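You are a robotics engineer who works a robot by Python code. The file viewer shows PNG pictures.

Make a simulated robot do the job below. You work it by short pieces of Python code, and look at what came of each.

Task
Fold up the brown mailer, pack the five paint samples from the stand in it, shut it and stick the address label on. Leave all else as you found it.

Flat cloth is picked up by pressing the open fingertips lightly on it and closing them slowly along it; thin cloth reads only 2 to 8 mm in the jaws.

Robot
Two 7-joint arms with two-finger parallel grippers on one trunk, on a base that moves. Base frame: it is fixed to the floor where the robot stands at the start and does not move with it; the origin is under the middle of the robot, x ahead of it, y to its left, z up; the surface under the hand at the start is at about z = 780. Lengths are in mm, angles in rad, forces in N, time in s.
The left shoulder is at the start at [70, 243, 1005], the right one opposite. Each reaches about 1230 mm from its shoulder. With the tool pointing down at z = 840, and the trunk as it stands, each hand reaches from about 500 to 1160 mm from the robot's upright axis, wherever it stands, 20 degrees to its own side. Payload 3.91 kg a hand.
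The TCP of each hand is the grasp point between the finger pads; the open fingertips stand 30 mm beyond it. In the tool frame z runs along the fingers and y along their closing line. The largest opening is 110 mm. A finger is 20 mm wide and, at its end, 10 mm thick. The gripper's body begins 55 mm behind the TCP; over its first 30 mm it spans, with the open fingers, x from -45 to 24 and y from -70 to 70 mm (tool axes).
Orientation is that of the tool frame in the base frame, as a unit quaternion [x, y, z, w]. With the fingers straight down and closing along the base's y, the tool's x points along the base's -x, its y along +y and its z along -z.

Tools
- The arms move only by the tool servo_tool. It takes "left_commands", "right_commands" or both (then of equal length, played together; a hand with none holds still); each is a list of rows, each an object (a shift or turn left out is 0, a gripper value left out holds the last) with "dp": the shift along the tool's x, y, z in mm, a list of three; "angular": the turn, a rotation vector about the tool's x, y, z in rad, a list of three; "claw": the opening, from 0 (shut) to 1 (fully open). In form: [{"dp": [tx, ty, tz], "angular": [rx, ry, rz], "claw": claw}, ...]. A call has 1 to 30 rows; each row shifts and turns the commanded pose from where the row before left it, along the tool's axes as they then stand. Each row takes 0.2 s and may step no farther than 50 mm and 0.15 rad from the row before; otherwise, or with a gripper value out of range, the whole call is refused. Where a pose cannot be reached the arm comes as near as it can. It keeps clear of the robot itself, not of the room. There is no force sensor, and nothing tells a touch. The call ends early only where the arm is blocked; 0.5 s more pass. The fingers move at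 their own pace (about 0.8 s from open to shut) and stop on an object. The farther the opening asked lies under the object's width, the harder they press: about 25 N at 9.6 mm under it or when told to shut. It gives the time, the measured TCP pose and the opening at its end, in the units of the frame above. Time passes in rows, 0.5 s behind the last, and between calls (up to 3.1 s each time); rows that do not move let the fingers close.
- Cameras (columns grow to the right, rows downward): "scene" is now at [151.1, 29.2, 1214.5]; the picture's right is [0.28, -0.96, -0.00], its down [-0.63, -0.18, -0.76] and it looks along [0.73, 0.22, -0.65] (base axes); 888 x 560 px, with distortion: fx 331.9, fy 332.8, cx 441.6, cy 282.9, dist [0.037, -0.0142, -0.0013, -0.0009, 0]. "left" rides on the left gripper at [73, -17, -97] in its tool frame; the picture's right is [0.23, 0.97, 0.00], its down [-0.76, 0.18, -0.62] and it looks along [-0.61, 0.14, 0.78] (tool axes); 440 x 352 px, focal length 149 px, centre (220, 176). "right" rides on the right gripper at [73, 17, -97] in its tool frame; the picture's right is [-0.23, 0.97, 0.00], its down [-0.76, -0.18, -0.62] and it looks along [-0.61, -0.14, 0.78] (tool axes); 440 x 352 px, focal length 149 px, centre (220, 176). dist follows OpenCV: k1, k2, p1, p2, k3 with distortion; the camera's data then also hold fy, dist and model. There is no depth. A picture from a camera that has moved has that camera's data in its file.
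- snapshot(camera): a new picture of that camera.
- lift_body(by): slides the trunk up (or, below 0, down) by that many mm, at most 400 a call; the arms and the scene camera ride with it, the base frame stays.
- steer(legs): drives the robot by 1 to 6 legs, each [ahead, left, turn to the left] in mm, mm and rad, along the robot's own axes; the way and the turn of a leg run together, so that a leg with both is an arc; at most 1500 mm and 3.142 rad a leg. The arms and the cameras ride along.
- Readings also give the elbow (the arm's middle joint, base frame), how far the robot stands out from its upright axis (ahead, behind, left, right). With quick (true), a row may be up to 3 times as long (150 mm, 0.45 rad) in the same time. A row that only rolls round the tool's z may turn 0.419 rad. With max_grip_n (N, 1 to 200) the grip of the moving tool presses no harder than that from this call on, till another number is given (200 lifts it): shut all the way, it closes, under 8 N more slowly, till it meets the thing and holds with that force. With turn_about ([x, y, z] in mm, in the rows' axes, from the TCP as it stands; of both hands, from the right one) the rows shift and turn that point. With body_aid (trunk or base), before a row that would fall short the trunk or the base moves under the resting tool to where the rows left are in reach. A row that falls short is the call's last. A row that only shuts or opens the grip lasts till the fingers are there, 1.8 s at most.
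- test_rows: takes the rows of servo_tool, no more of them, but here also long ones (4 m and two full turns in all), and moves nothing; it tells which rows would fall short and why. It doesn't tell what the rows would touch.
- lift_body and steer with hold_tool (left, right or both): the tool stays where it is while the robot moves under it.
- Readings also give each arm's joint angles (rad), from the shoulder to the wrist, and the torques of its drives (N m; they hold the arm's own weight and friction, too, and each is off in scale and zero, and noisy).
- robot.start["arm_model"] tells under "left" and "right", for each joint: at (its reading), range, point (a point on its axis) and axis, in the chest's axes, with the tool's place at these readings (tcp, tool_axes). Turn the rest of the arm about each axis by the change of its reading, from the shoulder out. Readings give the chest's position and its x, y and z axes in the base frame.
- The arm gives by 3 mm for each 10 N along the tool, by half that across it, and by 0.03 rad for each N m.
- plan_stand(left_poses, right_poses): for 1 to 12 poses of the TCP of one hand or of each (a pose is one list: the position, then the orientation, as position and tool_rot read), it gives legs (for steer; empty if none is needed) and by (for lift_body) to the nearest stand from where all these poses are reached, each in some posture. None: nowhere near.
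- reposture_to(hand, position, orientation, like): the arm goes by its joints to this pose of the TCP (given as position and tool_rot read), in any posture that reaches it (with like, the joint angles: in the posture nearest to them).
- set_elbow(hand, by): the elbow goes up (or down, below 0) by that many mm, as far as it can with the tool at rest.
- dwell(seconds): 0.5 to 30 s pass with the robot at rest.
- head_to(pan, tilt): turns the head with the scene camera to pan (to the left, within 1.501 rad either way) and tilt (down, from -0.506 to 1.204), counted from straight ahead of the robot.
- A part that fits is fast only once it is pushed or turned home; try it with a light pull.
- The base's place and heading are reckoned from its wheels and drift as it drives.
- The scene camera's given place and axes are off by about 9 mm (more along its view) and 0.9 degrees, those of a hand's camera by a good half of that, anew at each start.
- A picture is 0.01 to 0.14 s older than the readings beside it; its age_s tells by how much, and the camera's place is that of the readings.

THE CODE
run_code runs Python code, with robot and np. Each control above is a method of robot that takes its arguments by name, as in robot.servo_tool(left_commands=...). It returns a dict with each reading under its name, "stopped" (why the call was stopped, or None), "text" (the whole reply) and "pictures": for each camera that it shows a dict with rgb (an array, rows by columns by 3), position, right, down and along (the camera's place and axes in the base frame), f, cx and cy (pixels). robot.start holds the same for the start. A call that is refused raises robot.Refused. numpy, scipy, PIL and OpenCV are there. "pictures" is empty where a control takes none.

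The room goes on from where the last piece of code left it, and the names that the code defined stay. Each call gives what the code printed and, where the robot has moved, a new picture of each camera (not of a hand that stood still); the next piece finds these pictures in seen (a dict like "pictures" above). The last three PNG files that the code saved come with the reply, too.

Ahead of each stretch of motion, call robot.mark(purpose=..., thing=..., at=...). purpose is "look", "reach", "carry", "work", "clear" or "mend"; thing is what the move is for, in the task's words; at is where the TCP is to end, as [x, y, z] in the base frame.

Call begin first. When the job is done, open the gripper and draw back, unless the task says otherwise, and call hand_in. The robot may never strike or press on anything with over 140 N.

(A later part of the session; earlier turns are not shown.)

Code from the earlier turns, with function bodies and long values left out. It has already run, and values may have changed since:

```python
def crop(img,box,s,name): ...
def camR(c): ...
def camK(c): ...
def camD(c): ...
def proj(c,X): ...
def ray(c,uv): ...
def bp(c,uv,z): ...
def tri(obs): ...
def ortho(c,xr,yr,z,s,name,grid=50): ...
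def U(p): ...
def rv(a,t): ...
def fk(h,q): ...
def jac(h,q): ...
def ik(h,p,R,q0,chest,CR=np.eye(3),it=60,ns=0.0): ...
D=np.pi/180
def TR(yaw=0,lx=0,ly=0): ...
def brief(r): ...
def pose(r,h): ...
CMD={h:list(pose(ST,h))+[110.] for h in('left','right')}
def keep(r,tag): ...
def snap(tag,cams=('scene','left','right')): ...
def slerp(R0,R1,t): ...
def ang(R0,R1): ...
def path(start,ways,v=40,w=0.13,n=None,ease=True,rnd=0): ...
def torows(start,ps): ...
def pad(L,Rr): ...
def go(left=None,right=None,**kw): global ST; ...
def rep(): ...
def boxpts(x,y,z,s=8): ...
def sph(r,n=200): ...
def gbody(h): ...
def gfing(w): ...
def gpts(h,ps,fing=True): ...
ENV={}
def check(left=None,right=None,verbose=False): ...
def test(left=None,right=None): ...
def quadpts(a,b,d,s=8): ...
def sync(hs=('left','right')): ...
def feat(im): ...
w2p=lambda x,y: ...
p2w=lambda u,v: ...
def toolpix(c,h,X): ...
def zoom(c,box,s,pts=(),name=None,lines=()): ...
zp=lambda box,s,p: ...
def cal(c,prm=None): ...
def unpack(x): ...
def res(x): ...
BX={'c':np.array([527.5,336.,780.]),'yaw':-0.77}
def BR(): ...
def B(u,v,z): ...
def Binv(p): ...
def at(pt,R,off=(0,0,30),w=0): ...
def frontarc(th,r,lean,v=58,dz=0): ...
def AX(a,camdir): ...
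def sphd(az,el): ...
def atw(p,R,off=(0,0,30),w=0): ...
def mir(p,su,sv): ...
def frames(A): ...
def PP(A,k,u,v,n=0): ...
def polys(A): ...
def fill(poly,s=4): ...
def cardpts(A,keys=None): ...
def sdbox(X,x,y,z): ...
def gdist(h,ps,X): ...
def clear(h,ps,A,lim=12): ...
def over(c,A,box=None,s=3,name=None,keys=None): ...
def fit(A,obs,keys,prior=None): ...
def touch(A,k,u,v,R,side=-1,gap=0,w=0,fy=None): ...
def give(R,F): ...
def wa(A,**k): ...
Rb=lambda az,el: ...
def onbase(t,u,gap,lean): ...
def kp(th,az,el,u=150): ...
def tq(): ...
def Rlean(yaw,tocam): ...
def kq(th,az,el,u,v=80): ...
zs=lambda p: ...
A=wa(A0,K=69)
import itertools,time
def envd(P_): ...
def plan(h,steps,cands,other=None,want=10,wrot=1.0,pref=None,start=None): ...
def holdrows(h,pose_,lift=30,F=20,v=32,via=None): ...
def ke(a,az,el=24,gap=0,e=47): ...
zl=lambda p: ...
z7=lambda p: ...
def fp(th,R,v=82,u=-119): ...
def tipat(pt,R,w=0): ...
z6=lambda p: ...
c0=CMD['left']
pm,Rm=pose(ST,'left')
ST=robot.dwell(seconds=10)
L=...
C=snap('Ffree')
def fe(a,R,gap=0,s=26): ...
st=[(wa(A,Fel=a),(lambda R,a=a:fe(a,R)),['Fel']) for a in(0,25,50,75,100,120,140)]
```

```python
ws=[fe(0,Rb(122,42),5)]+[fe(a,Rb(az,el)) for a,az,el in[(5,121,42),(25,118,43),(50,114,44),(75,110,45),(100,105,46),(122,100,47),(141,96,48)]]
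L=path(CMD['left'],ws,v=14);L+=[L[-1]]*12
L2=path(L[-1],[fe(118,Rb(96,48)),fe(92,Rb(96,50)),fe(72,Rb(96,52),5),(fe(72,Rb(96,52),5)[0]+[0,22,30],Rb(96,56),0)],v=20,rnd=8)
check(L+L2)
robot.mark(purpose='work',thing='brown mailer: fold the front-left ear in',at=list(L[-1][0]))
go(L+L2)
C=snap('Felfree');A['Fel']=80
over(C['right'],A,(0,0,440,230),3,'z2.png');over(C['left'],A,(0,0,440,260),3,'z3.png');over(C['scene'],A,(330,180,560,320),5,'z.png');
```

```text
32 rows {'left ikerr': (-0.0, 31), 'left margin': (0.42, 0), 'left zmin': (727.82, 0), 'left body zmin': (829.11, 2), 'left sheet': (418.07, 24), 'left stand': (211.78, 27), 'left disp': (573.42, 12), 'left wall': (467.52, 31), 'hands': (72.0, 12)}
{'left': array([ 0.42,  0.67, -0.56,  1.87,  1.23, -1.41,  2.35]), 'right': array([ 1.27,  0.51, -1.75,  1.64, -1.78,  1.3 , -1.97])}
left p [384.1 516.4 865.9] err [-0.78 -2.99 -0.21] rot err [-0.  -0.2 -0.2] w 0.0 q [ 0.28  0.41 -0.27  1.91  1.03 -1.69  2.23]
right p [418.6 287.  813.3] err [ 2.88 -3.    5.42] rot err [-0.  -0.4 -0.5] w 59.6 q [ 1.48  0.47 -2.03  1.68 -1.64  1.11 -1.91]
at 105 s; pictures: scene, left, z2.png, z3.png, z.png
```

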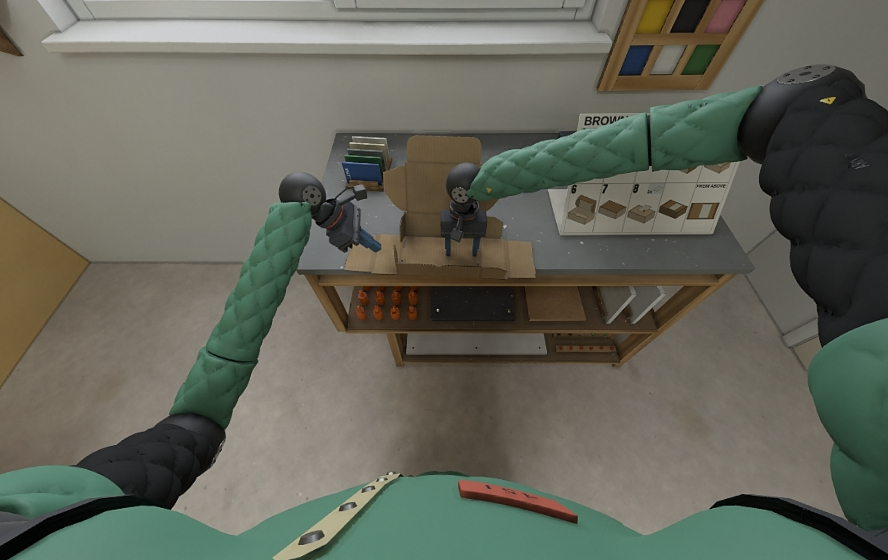

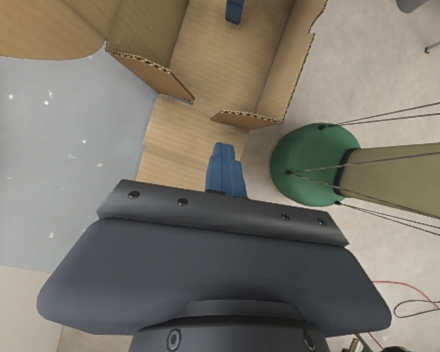

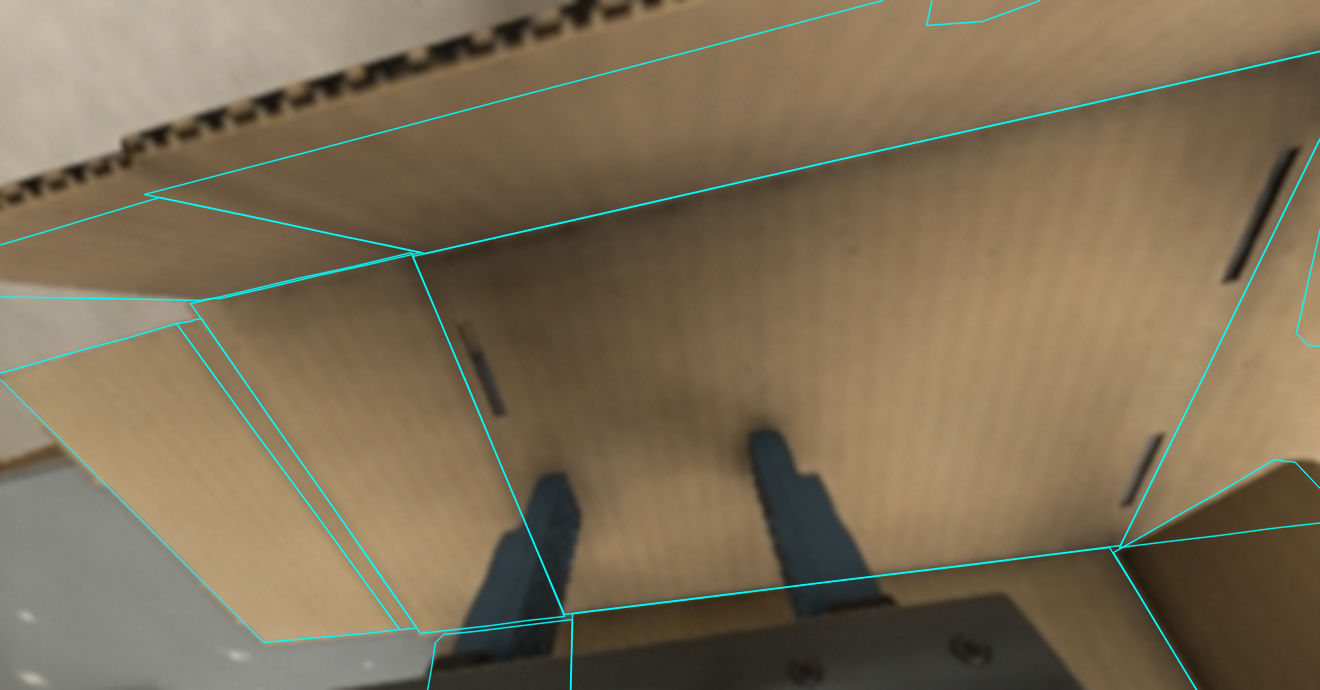

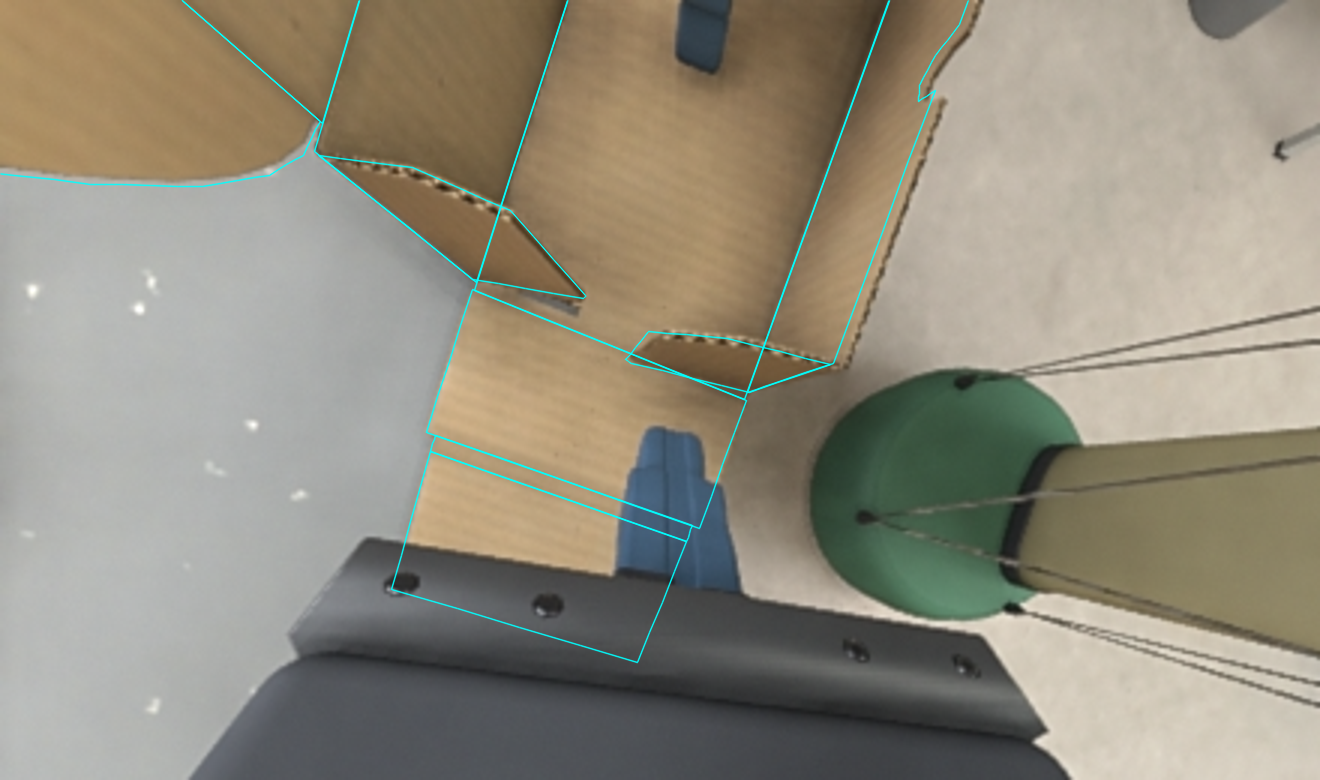

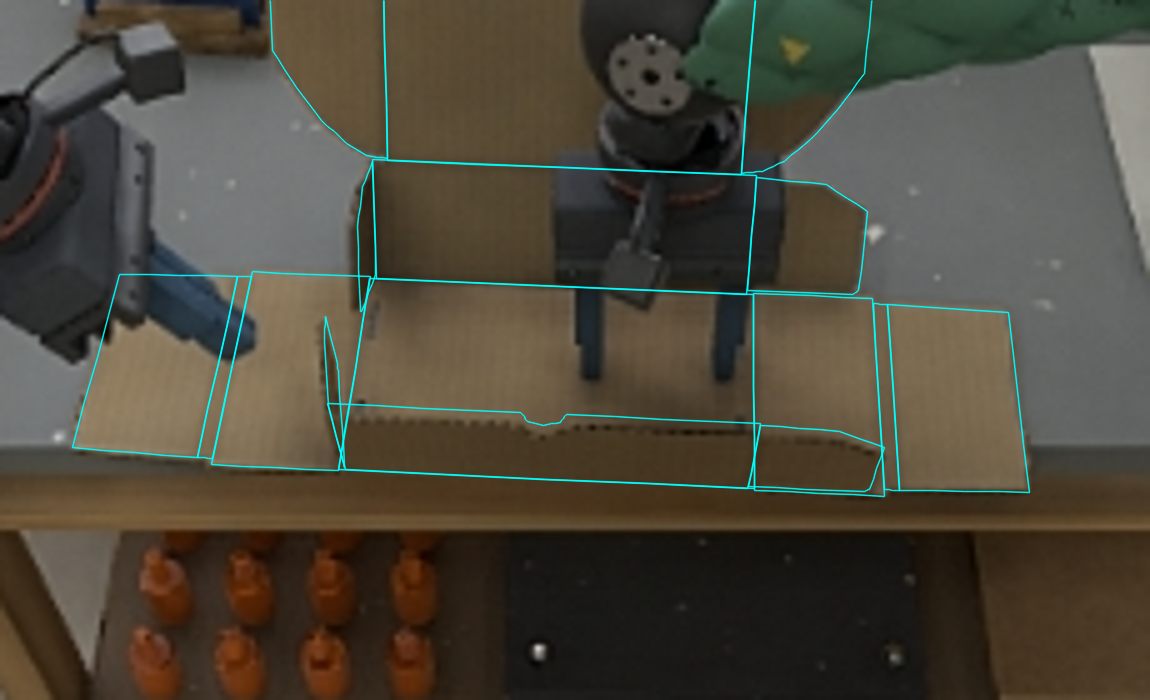

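```python
A['F']=77;A['Fel']=80
HL=at((8,8,2.3),Rb(90,79),(-10,0,30),76)
print(clear('left',HL,A,25))
def ker(a,R,gap=0,s=31): return touch(wa(A,Ker=a),'Ker',66.7+s,-105-47,R,gap=gap)
def fer(a,R,gap=0,s=26): return touch(wa(A,Fer=a,Ker=82),'Fer',-66.7-s,-105-46,R,gap=gap)
st=[(wa(A,Ker=a),(lambda R,a=a:ker(a,R,10 if a==0 else 0)),['Ker']) for a in(0,25,50,75,100,120,141)]
W=plan('right',st,list(itertools.product((-75,-85,-95,-105,-115),(20,28,36,45),(-30,0,30))),HL,want=12)
st=[(wa(A,Fer=a,Ker=82),(lambda R,a=a:fer(a,R)),['Fer']) for a in(0,25,50,75,100,120,141)]
W2=plan('right',st,list(itertools.product((-80,-95,-110,-125),(35,45,55),(-30,0,30))),HL,want=12,start=W[-1][1])
```

```text
{'f:base': 1.3, 'f:K': 10.8}
(-95, 45, -30) 0.0 {'f:Ker': 1.3}
(-95, 45, -30) 0.0 {'f:Ker': 0.4}
(-95, 45, -30) 0.0 {'f:Ker': 1.6}
(-95, 45, -30) 0.0 {'f:Ker': 1.3}
(-95, 45, -30) 0.0 {'f:Ker': 1.1}
(-105, 36, -30) 0.0 {'f:Ker': 0.9}
(-105, 36, -30) 0.0 {'f:Ker': 1.2}
(-110, 35, -30) 0.0 {'f:Fer': 0.5}
(-110, 35, -30) 0.0 {'f:Fer': 0.9}
(-110, 35, -30) 0.0 {'f:Fer': 1.5}
(-110, 35, -30) 0.0 {'f:Fer': 1.4}
(-110, 35, -30) 0.0 {'f:Fer': 1.7}
(-110, 35, -30) 0.0 {'f:Fer': 1.4}
(-110, 35, -30) 0.0 {'f:Fer': 1.3}
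at 105 s; pictures: none, as the robot has not moved
```

```python
def Rc(az,el,ro=0): return Rb(az,el)@rv([0,0,1],ro*D)
s0=ker(0,Rc(-88,27,-10),12)
c=CMD['right']
Rr1=path(c,[(c[0]+[0,0,40],c[1],50),(c[0]+[-5,-50,75],slerp(c[1],s0[1],.15),20),tipat((55,-225,60),slerp(c[1],s0[1],.8)),(s0[0]+[4,-40,8],s0[1],0),s0],v=34,w=0.14,rnd=15)
print([clear('right',p,A,8) for p in Rr1])
c=CMD['left']
Lh=[c]*3+holdrows('left',HL,lift=20,F=24,via=[(B(0,75,120),slerp(c[1],HL[1],.7),50),(HL[0]+[0,5,70],HL[1],76)])
print([clear('left',p,A,8) for p in Lh])
KR=[(0,-89,28,-10),(15,-91,30,-14),(35,-94,33,-18),(55,-97,35,-22),(75,-100,36,-26),(95,-103,36,-30),(118,-105,36,-30),(141,-107,36,-30)]
print([clear('right',ker(a,Rc(*o)),wa(A,Ker=a),10) for a,*o in KR])
Rr2=path(s0,[ker(a,Rc(*o)) for a,*o in KR],v=14)
print(len(Lh),len(Rr1));check(Lh,Rr1+Rr2);test(Lh,Rr1+Rr2)
```

```text
[{'f:base': 7.0}, {}, {}, {}, {}, {}, {}, {}, {}, {}, {}, {}, {}, {}, {}, {}, {}]
[{}, {}, {}, {}, {}, {}, {}, {}, {}, {}, {}, {}, {}, {'f:base': 7.2}, {'f:base': 1.3}, {'f:base': -1.5}, {'f:base': -4.7}]
[{'f:Ker': -1.9}, {'f:Ker': 0.5}, {'f:Ker': 1.3}, {'f:Ker': 1.3}, {'f:Ker': 1.3}, {'f:Ker': 1.3}, {'f:Ker': 1.0}, {'f:Ker': 1.0}]
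17 17
30 rows {'left ikerr': (-0.0, 29), 'left margin': (0.34, 9), 'left zmin': (775.43, 16), 'left body zmin': (852.19, 16), 'left sheet': (272.08, 29), 'left stand': (198.66, 7), 'left disp': (420.02, 29), 'left wall': (423.85, 9), 'right ikerr': (-0.0, 29), 'right margin': (0.58, 0), 'right zmin': (784.7, 16), 'right body zmin': (784.7, 16), 'right sheet': (0.95, 17), 'right stand': (250.47, 0), 'right disp': (156.57, 14), 'right wall': (367.4, 8), 'hands': (36.9, 29)}
{'left': array([ 0.73,  0.43, -1.02,  1.67,  0.95, -1.57,  2.49]), 'right': array([ 0.98,  0.82, -1.45,  1.73, -1.44,  0.48, -1.25])}
every row is in reach
at 105 s; pictures: scene
```

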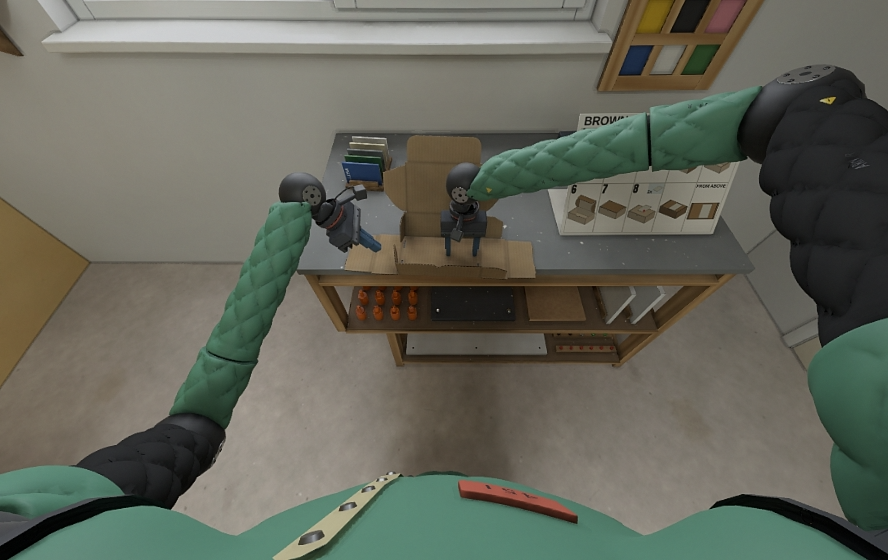

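```python
R0_=Rc(-93,47,-25);s0=ker(0,R0_,15)
c=CMD['right']
Rr1=path(c,[(c[0]+[0,0,40],c[1],50),(c[0]+[-5,-50,75],slerp(c[1],R0_,.2),20),tipat((50,-205,65),slerp(c[1],R0_,.85)),(s0[0]+[2,-38,8],R0_,0),s0],v=34,w=0.14,rnd=15)
print([clear('right',p,A,8) for p in Rr1])
KR=[(8,-93,47,-25),(25,-95,45,-26),(50,-98,42,-28),(75,-101,39,-30),(95,-103,37,-30),(118,-105,36,-30),(141,-107,36,-30)]
print([clear('right',ker(a,Rc(*o)),wa(A,Ker=a),12) for a,*o in KR])
Rr2=path(s0,[ker(a,Rc(*o)) for a,*o in KR],v=14)
print(len(Lh),len(Rr1));check(Lh,Rr1+Rr2)
```

```text
[{'f:base': 6.8}, {}, {}, {}, {}, {}, {}, {}, {}, {}, {}, {}, {}, {}, {}, {'f:Ker': 2.8}]
[{'f:Ker': -3.6}, {'f:Ker': 0.3}, {'f:Ker': 1.5}, {'f:Ker': 1.0}, {'f:Ker': 1.4}, {'f:Ker': 1.0}, {'f:Ker': 1.0}]
17 16
28 rows {'left ikerr': (-0.0, 27), 'left margin': (0.34, 9), 'left zmin': (775.43, 16), 'left body zmin': (852.19, 16), 'left sheet': (272.08, 27), 'left stand': (198.66, 7), 'left disp': (420.02, 27), 'left wall': (423.85, 9), 'right ikerr': (-0.0, 27), 'right margin': (0.58, 0), 'right zmin': (786.17, 15), 'right body zmin': (809.41, 15), 'right sheet': (16.81, 14), 'right stand': (250.45, 0), 'right disp': (174.66, 13), 'right wall': (360.53, 13), 'hands': (36.9, 27)}
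{'left': array([ 0.72,  0.42, -1.01,  1.67,  0.94, -1.57,  2.49]), 'right': array([ 0.94,  0.81, -1.4 ,  1.73, -1.47,  0.51, -1.24])}
at 105 s; pictures: none, as the robot has not moved
```

```python
R0_=Rc(-99,50,-25);s0=ker(0,R0_,17)
c=CMD['right']
Rr1=path(c,[(c[0]+[0,0,40],c[1],50),(c[0]+[-5,-50,75],slerp(c[1],R0_,.2),20),tipat((50,-200,65),slerp(c[1],R0_,.85)),(s0[0]+[0,-34,10],R0_,0),s0],v=34,w=0.14,rnd=15)
print([clear('right',p,A,8) for p in Rr1])
KR=[(14,-99,50,-25),(30,-100,47,-26),(50,-101,43,-28),(75,-102,39,-30),(95,-104,37,-30),(118,-105,36,-30),(141,-107,36,-30)]
print([clear('right',ker(a,Rc(*o)),wa(A,Ker=a),12) for a,*o in KR])
Rr2=[s0]*(len(Lh)-len(Rr1))+path(s0,[ker(a,Rc(*o)) for a,*o in KR],v=14)
check(Lh,Rr1+Rr2);print(min(ENV['sheet'].query(gpts('right',p))[0].min() for p in Rr1+Rr2))
```

```text
[{'f:base': 7.0}, {}, {}, {}, {}, {}, {}, {}, {}, {}, {}, {}, {}, {}, {}, {'f:Ker': 0.8}]
[{'f:Ker': -3.7}, {'f:Ker': 0.3}, {'f:Ker': 1.5}, {'f:Ker': 1.0}, {'f:Ker': 1.5}, {'f:Ker': 1.0}, {'f:Ker': 1.0}]
29 rows {'left ikerr': (-0.0, 28), 'left margin': (0.34, 9), 'left zmin': (775.43, 16), 'left body zmin': (852.19, 16), 'left sheet': (272.08, 28), 'left stand': (198.66, 7), 'left disp': (420.02, 28), 'left wall': (423.85, 9), 'right ikerr': (-0.0, 28), 'right margin': (0.58, 0), 'right zmin': (786.0, 16), 'right body zmin': (814.42, 15), 'right sheet': (31.38, 13), 'right stand': (250.47, 0), 'right disp': (185.84, 13), 'right wall': (372.27, 14), 'hands': (36.9, 28)}
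{'left': array([ 0.72,  0.42, -1.02,  1.67,  0.94, -1.57,  2.49]), 'right': array([ 0.93,  0.81, -1.38,  1.73, -1.48,  0.53, -1.24])}
31.380582326552233
at 105 s; pictures: none, as the robot has not moved
```

```python
robot.mark(purpose='work',thing='brown mailer: fold the back-right ear in',at=list(Rr2[-1][0]))
go(Lh,Rr1+Rr2)
C=snap('Ker141');A['Ker']=138
over(C['right'],A,(0,0,440,260),3,'z2.png');over(C['left'],A,(0,0,440,260),3,'z3.png');over(C['scene'],A,(330,180,560,320),5,'z.png');
```

```text
left p [419.1 343.2 813.6] err [-0.07 -3.18  6.81] rot err [0.1 0.  0.2] w 75.5 q [ 0.57  0.3  -0.77  1.69  0.76 -1.75  2.37]
right p [449.6 240.6 841.6] err [-0.54 -4.25 -1.12] rot err [-0.  -0.   0.3] w 0.0 q [ 1.22  0.82 -1.77  1.75 -1.21  0.32 -1.36]
at 112 s; pictures: scene, right, left, z2.png, z3.png, z.png
```

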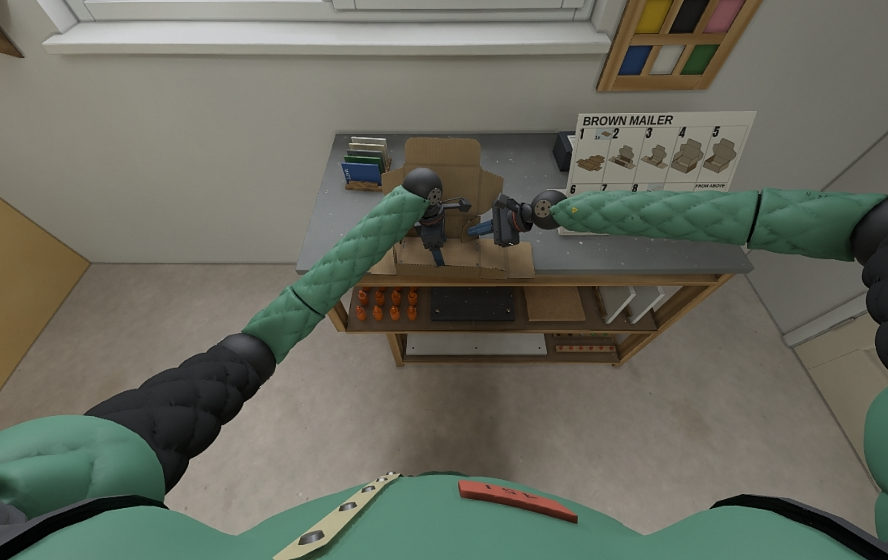

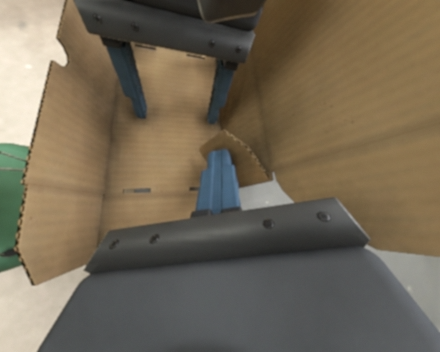

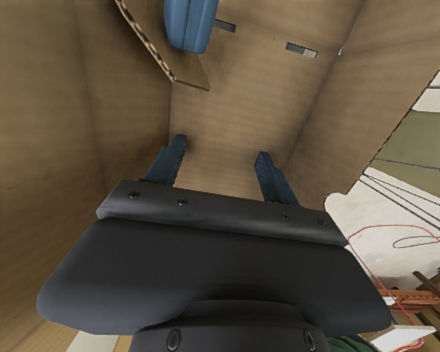

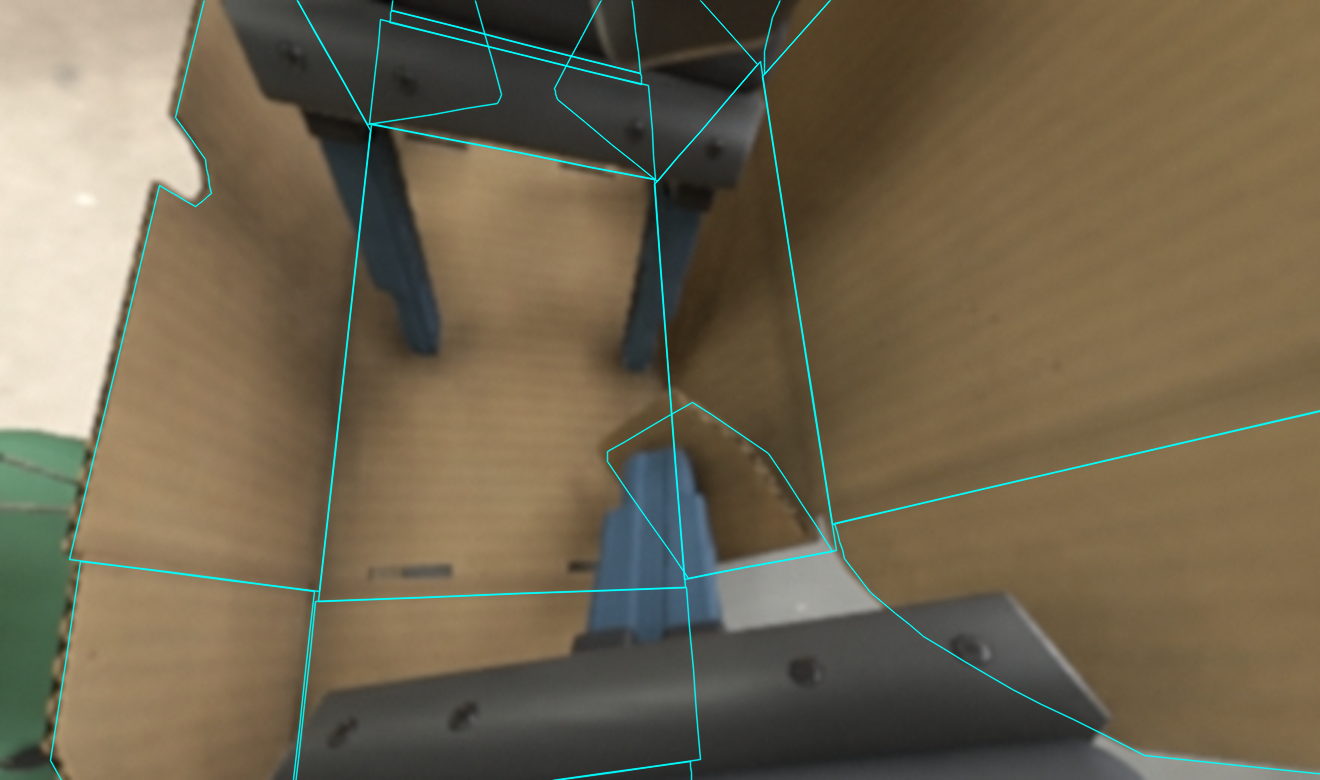

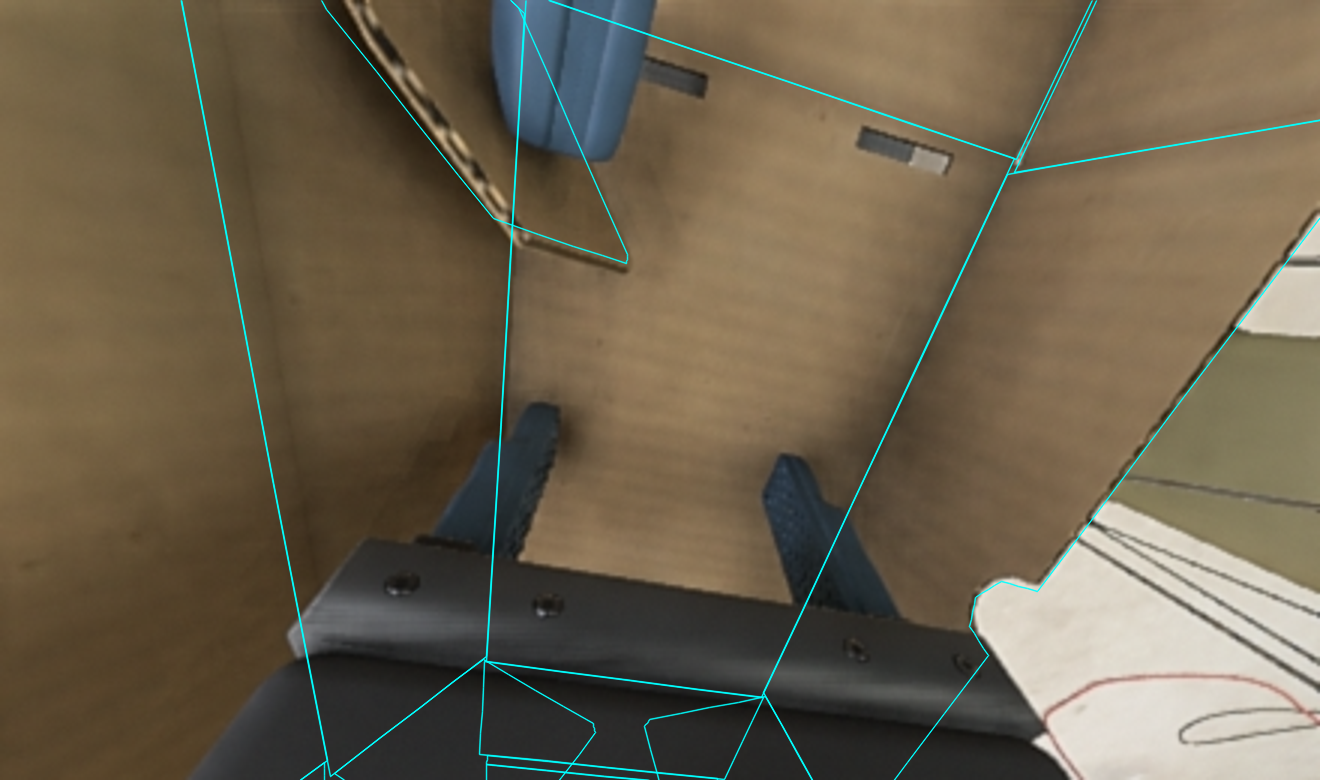

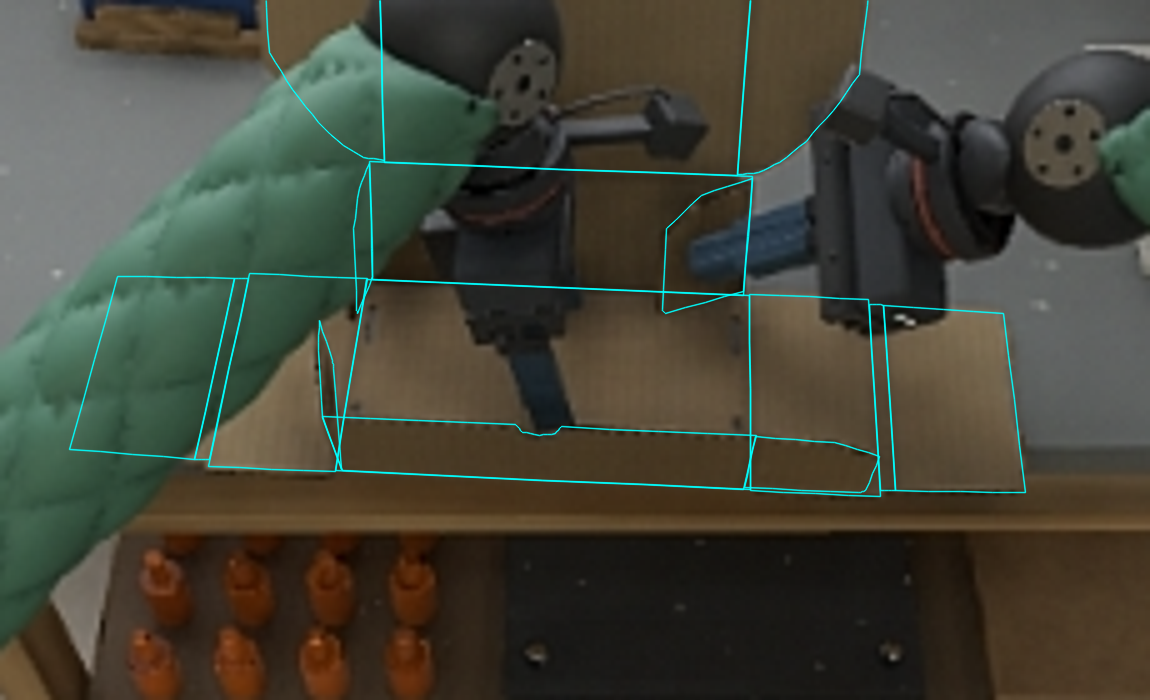

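```python
CMD['left'][0]=CMD['left'][0]+[0.3,-3,0];CMD['right'][0]=CMD['right'][0]+[0,-3.3,0]
A['K']=65
a=[ker(141,Rc(-107,36,-30))]*12
a[0]=[(a[0][0]+CMD['right'][0])/2,a[0][1],0]
A['Ker']=80
Rf=Rc(-118,38,-20)
b=path(a[-1],[ker(115,Rc(-107,36,-30)),ker(85,Rc(-107,37,-28),4),tipat((10,-175,45),Rc(-110,38,-26)),tipat((-60,-195,40),Rc(-114,38,-22)),tipat((-100,-180,32),Rf),fer(0,Rf,8)],v=26,rnd=12)
print([clear('right',p,A,8) for p in b])
FR=[(5,-118,38,-20),(25,-116,39,-20),(50,-113,41,-20),(75,-110,43,-20),(100,-105,45,-20),(122,-101,46,-20),(141,-98,47,-20)]
print([clear('right',fer(t,Rc(*o)),wa(A,Fer=t),12) for t,*o in FR])
c_=path(b[-1],[fer(t,Rc(*o)) for t,*o in FR],v=14);c_+=[c_[-1]]*12
d=path(c_[-1],[fer(118,Rc(-98,47,-20)),fer(92,Rc(-100,47,-20)),fer(72,Rc(-104,47,-20),5),(fer(72,Rc(-104,47,-20),5)[0]+[-15,-25,15],Rc(-110,46,-20),0)],v=20,rnd=8)
check(None,a+b+c_+d)
robot.mark(purpose='work',thing='brown mailer: fold the right ears in',at=list(c_[-1][0]))
go(None,a+b+c_+d)
C=snap('Ferfree');A['Fer']=80
over(C['right'],A,(0,0,440,260),3,'z2.png');over(C['scene'],A,(330,180,560,320),5,'z.png');
```

```text
[{'f:Ker': -7.7}, {'f:Ker': -4.4}, {'f:Ker': -1.1}, {}, {}, {}, {}, {}, {}, {}, {}, {}, {'f:Fer': 7.4}]
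[{'f:Fer': 0.9}, {'f:Fer': 0.8}, {'f:Fer': 1.3}, {'f:Fer': 1.6}, {'f:Fer': 2.1}, {'f:Fer': 2.3}, {'f:Fer': 1.5}]
56 rows {'right ikerr': (-0.0, 55), 'right margin': (0.41, 22), 'right zmin': (792.3, 24), 'right body zmin': (802.55, 24), 'right sheet': (90.39, 16), 'right stand': (312.03, 1), 'right disp': (281.72, 14), 'right wall': (440.08, 0), 'hands': (26.08, 48)}
{'left': array([ 0.72,  0.42, -1.01,  1.67,  0.94, -1.57,  2.48]), 'right': array([ 0.81,  1.01, -1.28,  2.  , -1.81,  0.67, -0.75])}
left p [419.2 343.1 813.6] err [-0.27 -0.28  6.81] rot err [0.1 0.  0.2] w 75.5 q [ 0.57  0.3  -0.77  1.69  0.76 -1.74  2.36]
right p [348.  169.1 851.2] err [-0.78  2.84 -1.09] rot err [ 0.3 -0.3  0.1] w 0.0 q [ 1.42  0.98 -2.05  2.01 -1.78  0.3  -0.56]
at 125 s; pictures: scene, right, z2.png, z.png
```

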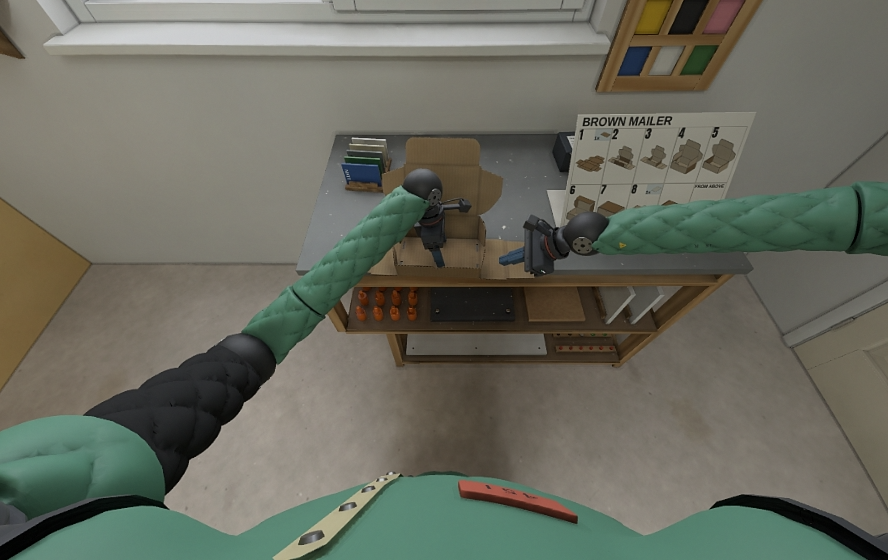

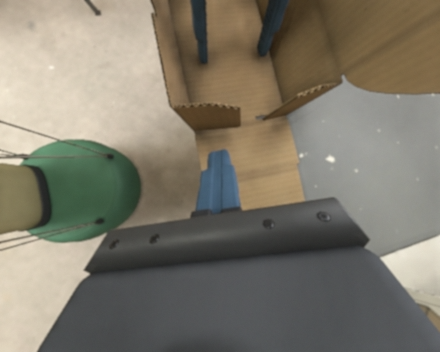

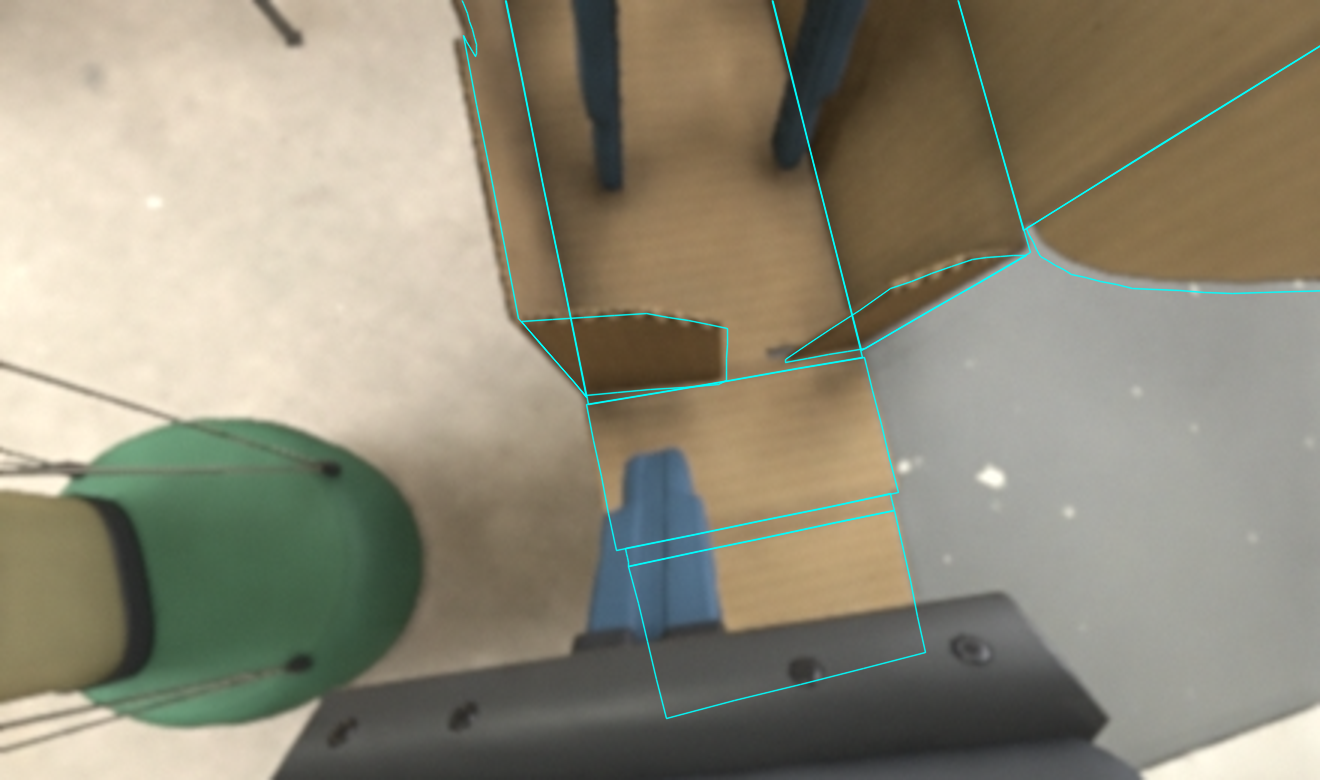

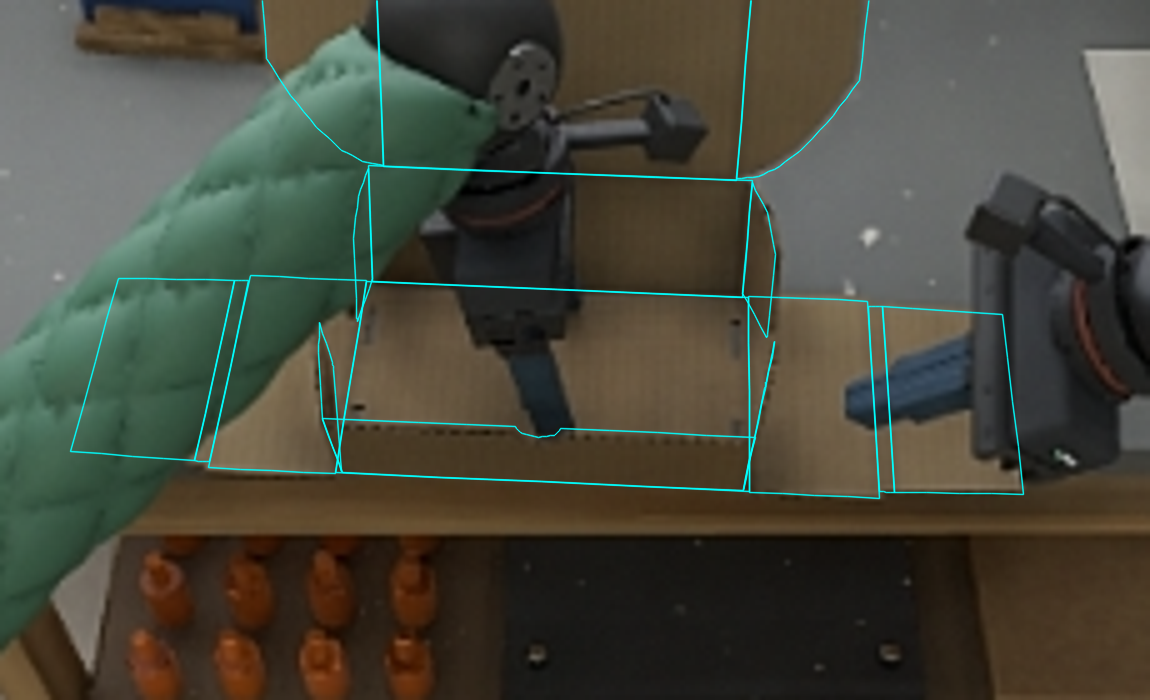

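```python
CMD['right'][0]=CMD['right'][0]+[0,1.5,0]
zl=lambda p:zp((0,0),3,p);z5=lambda p:zp((330,180),5,p)
A.update(F=74.5,K=64.5,Fer=80,Ker=79,Fel=80,Kel=88)
def earpt(A_,k,s=57.3,e=50):
    return Binv(PP(A_,k,(66.7+s)*(1 if k[0]=='K' else -1),105+e))
for F_,K_ in[(74.5,64.5),(80,75),(85,83),(91,91)]:
    A_=wa(A,F=F_,K=K_);print(F_,K_,earpt(A_,'Fel'),earpt(A_,'Kel'))
def bars(uf,zf,uk,zk,el=6,vt=93):
    "left fingers as two bars; their outer lower edges at (uf, zf) and (uk, zk) over v=110"
    ro=np.arctan2(zk-zf,uk-uf);R=rv([0,-1,0],ro)@Rb(90,el);w=np.hypot(uk-uf,zk-zf)-19
    return at(((uf+uk)/2,110,(zf+zk)/2),R,(-10,0,30-(110-vt)),w)
b0=bars(-35,80,47,84.5)
c=CMD['left']
Lb=path(c,[(c[0]+[0,0,45],c[1],76),(c[0]+[0,25,88],slerp(c[1],b0[1],.12),72),(b0[0]+[0,0,32],slerp(c[1],b0[1],.8),64),b0],v=32,w=0.14,rnd=14)
print([clear('left',p,A,9) for p in Lb])
def RS(lam): return TR(0,0,-lam)
c=CMD['right'];r0=tipat((-51,-272,-8),RS(35))
Rr=path(c,[tipat((-60,-235,50),slerp(c[1],r0[1],.55)),tipat((-56,-275,22),RS(35)),r0],v=30,w=0.14,rnd=12)
print([clear('right',p,A,9) for p in Rr])
def tablemin(h,ps):
    o=999
    for p in ps:
        G=gpts(h,p);m=(G[:,0]>363)&(G[:,1]<717)
        o=min(o,np.sqrt(np.maximum(363-G[:,0],0)**2+np.maximum(G[:,1]-717,0)**2+np.maximum(G[:,2]-780,0)**2).min())
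    return round(o,1)
print(tablemin('left',Lb),tablemin('right',Rr))
check(Lb,Rr);test(Lb,Rr)
```

```text
74.5 64.5 [-34.56 113.68  69.47] [ 46.27 106.74  74.33]
80 75 [-28.16 113.68  66.08] [ 33.26 106.74  69.38]
85 83 [-22.64 113.68  62.47] [ 24.09 106.74  64.06]
91 91 [-16.47 113.68  57.53] [ 15.74 106.74  57.52]
[{'f:base': 5.2}, {}, {}, {}, {}, {}, {}, {}, {}, {}, {}, {}, {}]
[{}, {}, {}, {}, {}, {}, {}, {}, {}, {}, {}, {}, {}, {}]
6.4 7.7
14 rows {'left ikerr': (-0.0, 13), 'left margin': (0.27, 1), 'left zmin': (779.8, 12), 'left body zmin': (830.96, 13), 'left sheet': (271.17, 0), 'left stand': (166.76, 12), 'left disp': (418.25, 0), 'left wall': (420.27, 6), 'right ikerr': (-0.0, 13), 'right margin': (0.44, 13), 'right zmin': (766.46, 13), 'right body zmin': (801.68, 13), 'right sheet': (97.55, 13), 'right stand': (440.66, 0), 'right disp': (342.03, 13), 'right wall': (519.9, 4), 'hands': (113.52, 0)}
{'left': array([ 0.3 ,  0.38, -0.29,  1.56,  1.88, -1.38,  1.72]), 'right': array([ 0.94,  1.08, -1.48,  1.84, -1.46,  0.8 , -2.56])}
every row is in reach
at 125 s; pictures: scene
```

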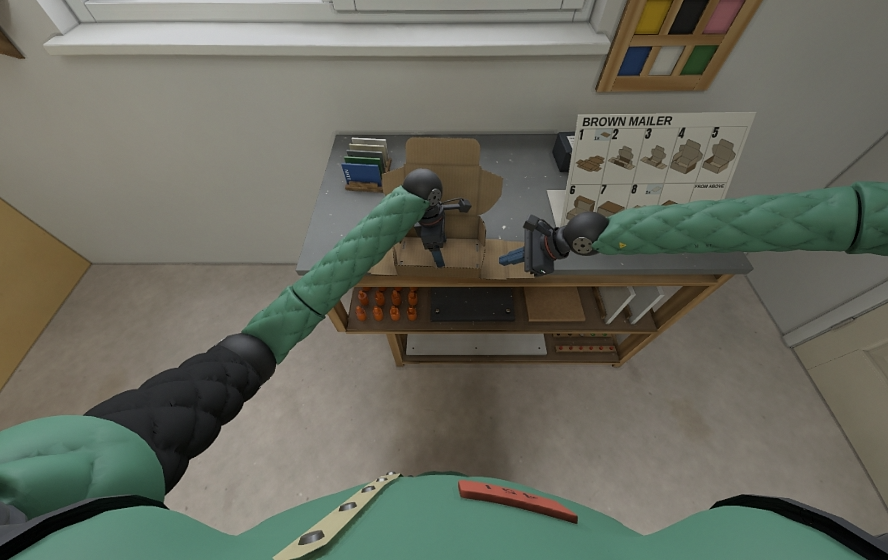

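```python
robot.mark(purpose='reach',thing='brown mailer: left ears and right side flap',at=list(Lb[-1][0]))
go(Lb,Rr);print(ST['left_elbow'],ST['right_elbow'])
C=snap('bars0')
over(C['left'],A,(40,0,400,230),4,'z3.png');over(C['right'],A,(0,0,440,260),3,'z2.png');over(C['scene'],A,(330,180,560,320),5,'z.png');
```

```text
left p [423.7 467.5 873.4] err [ 0.52  2.51 -0.34] rot err [ 0.1  0.2 -0.1] w 62.9 q [ 0.27  0.24 -0.12  1.59  1.72 -1.53  1.77]
right p [343.2  57.7 797.3] err [-0.74  0.01  0.53] rot err [ 0.2 -0.1 -0.1] w 0.0 q [ 1.31  1.07 -1.94  1.86 -1.3   0.61 -2.61]
[-64.0, 705.6, 807.2] [42.3, -363.0, 1217.7]
at 129 s; pictures: scene, right, left, z3.png, z2.png, z.png
```

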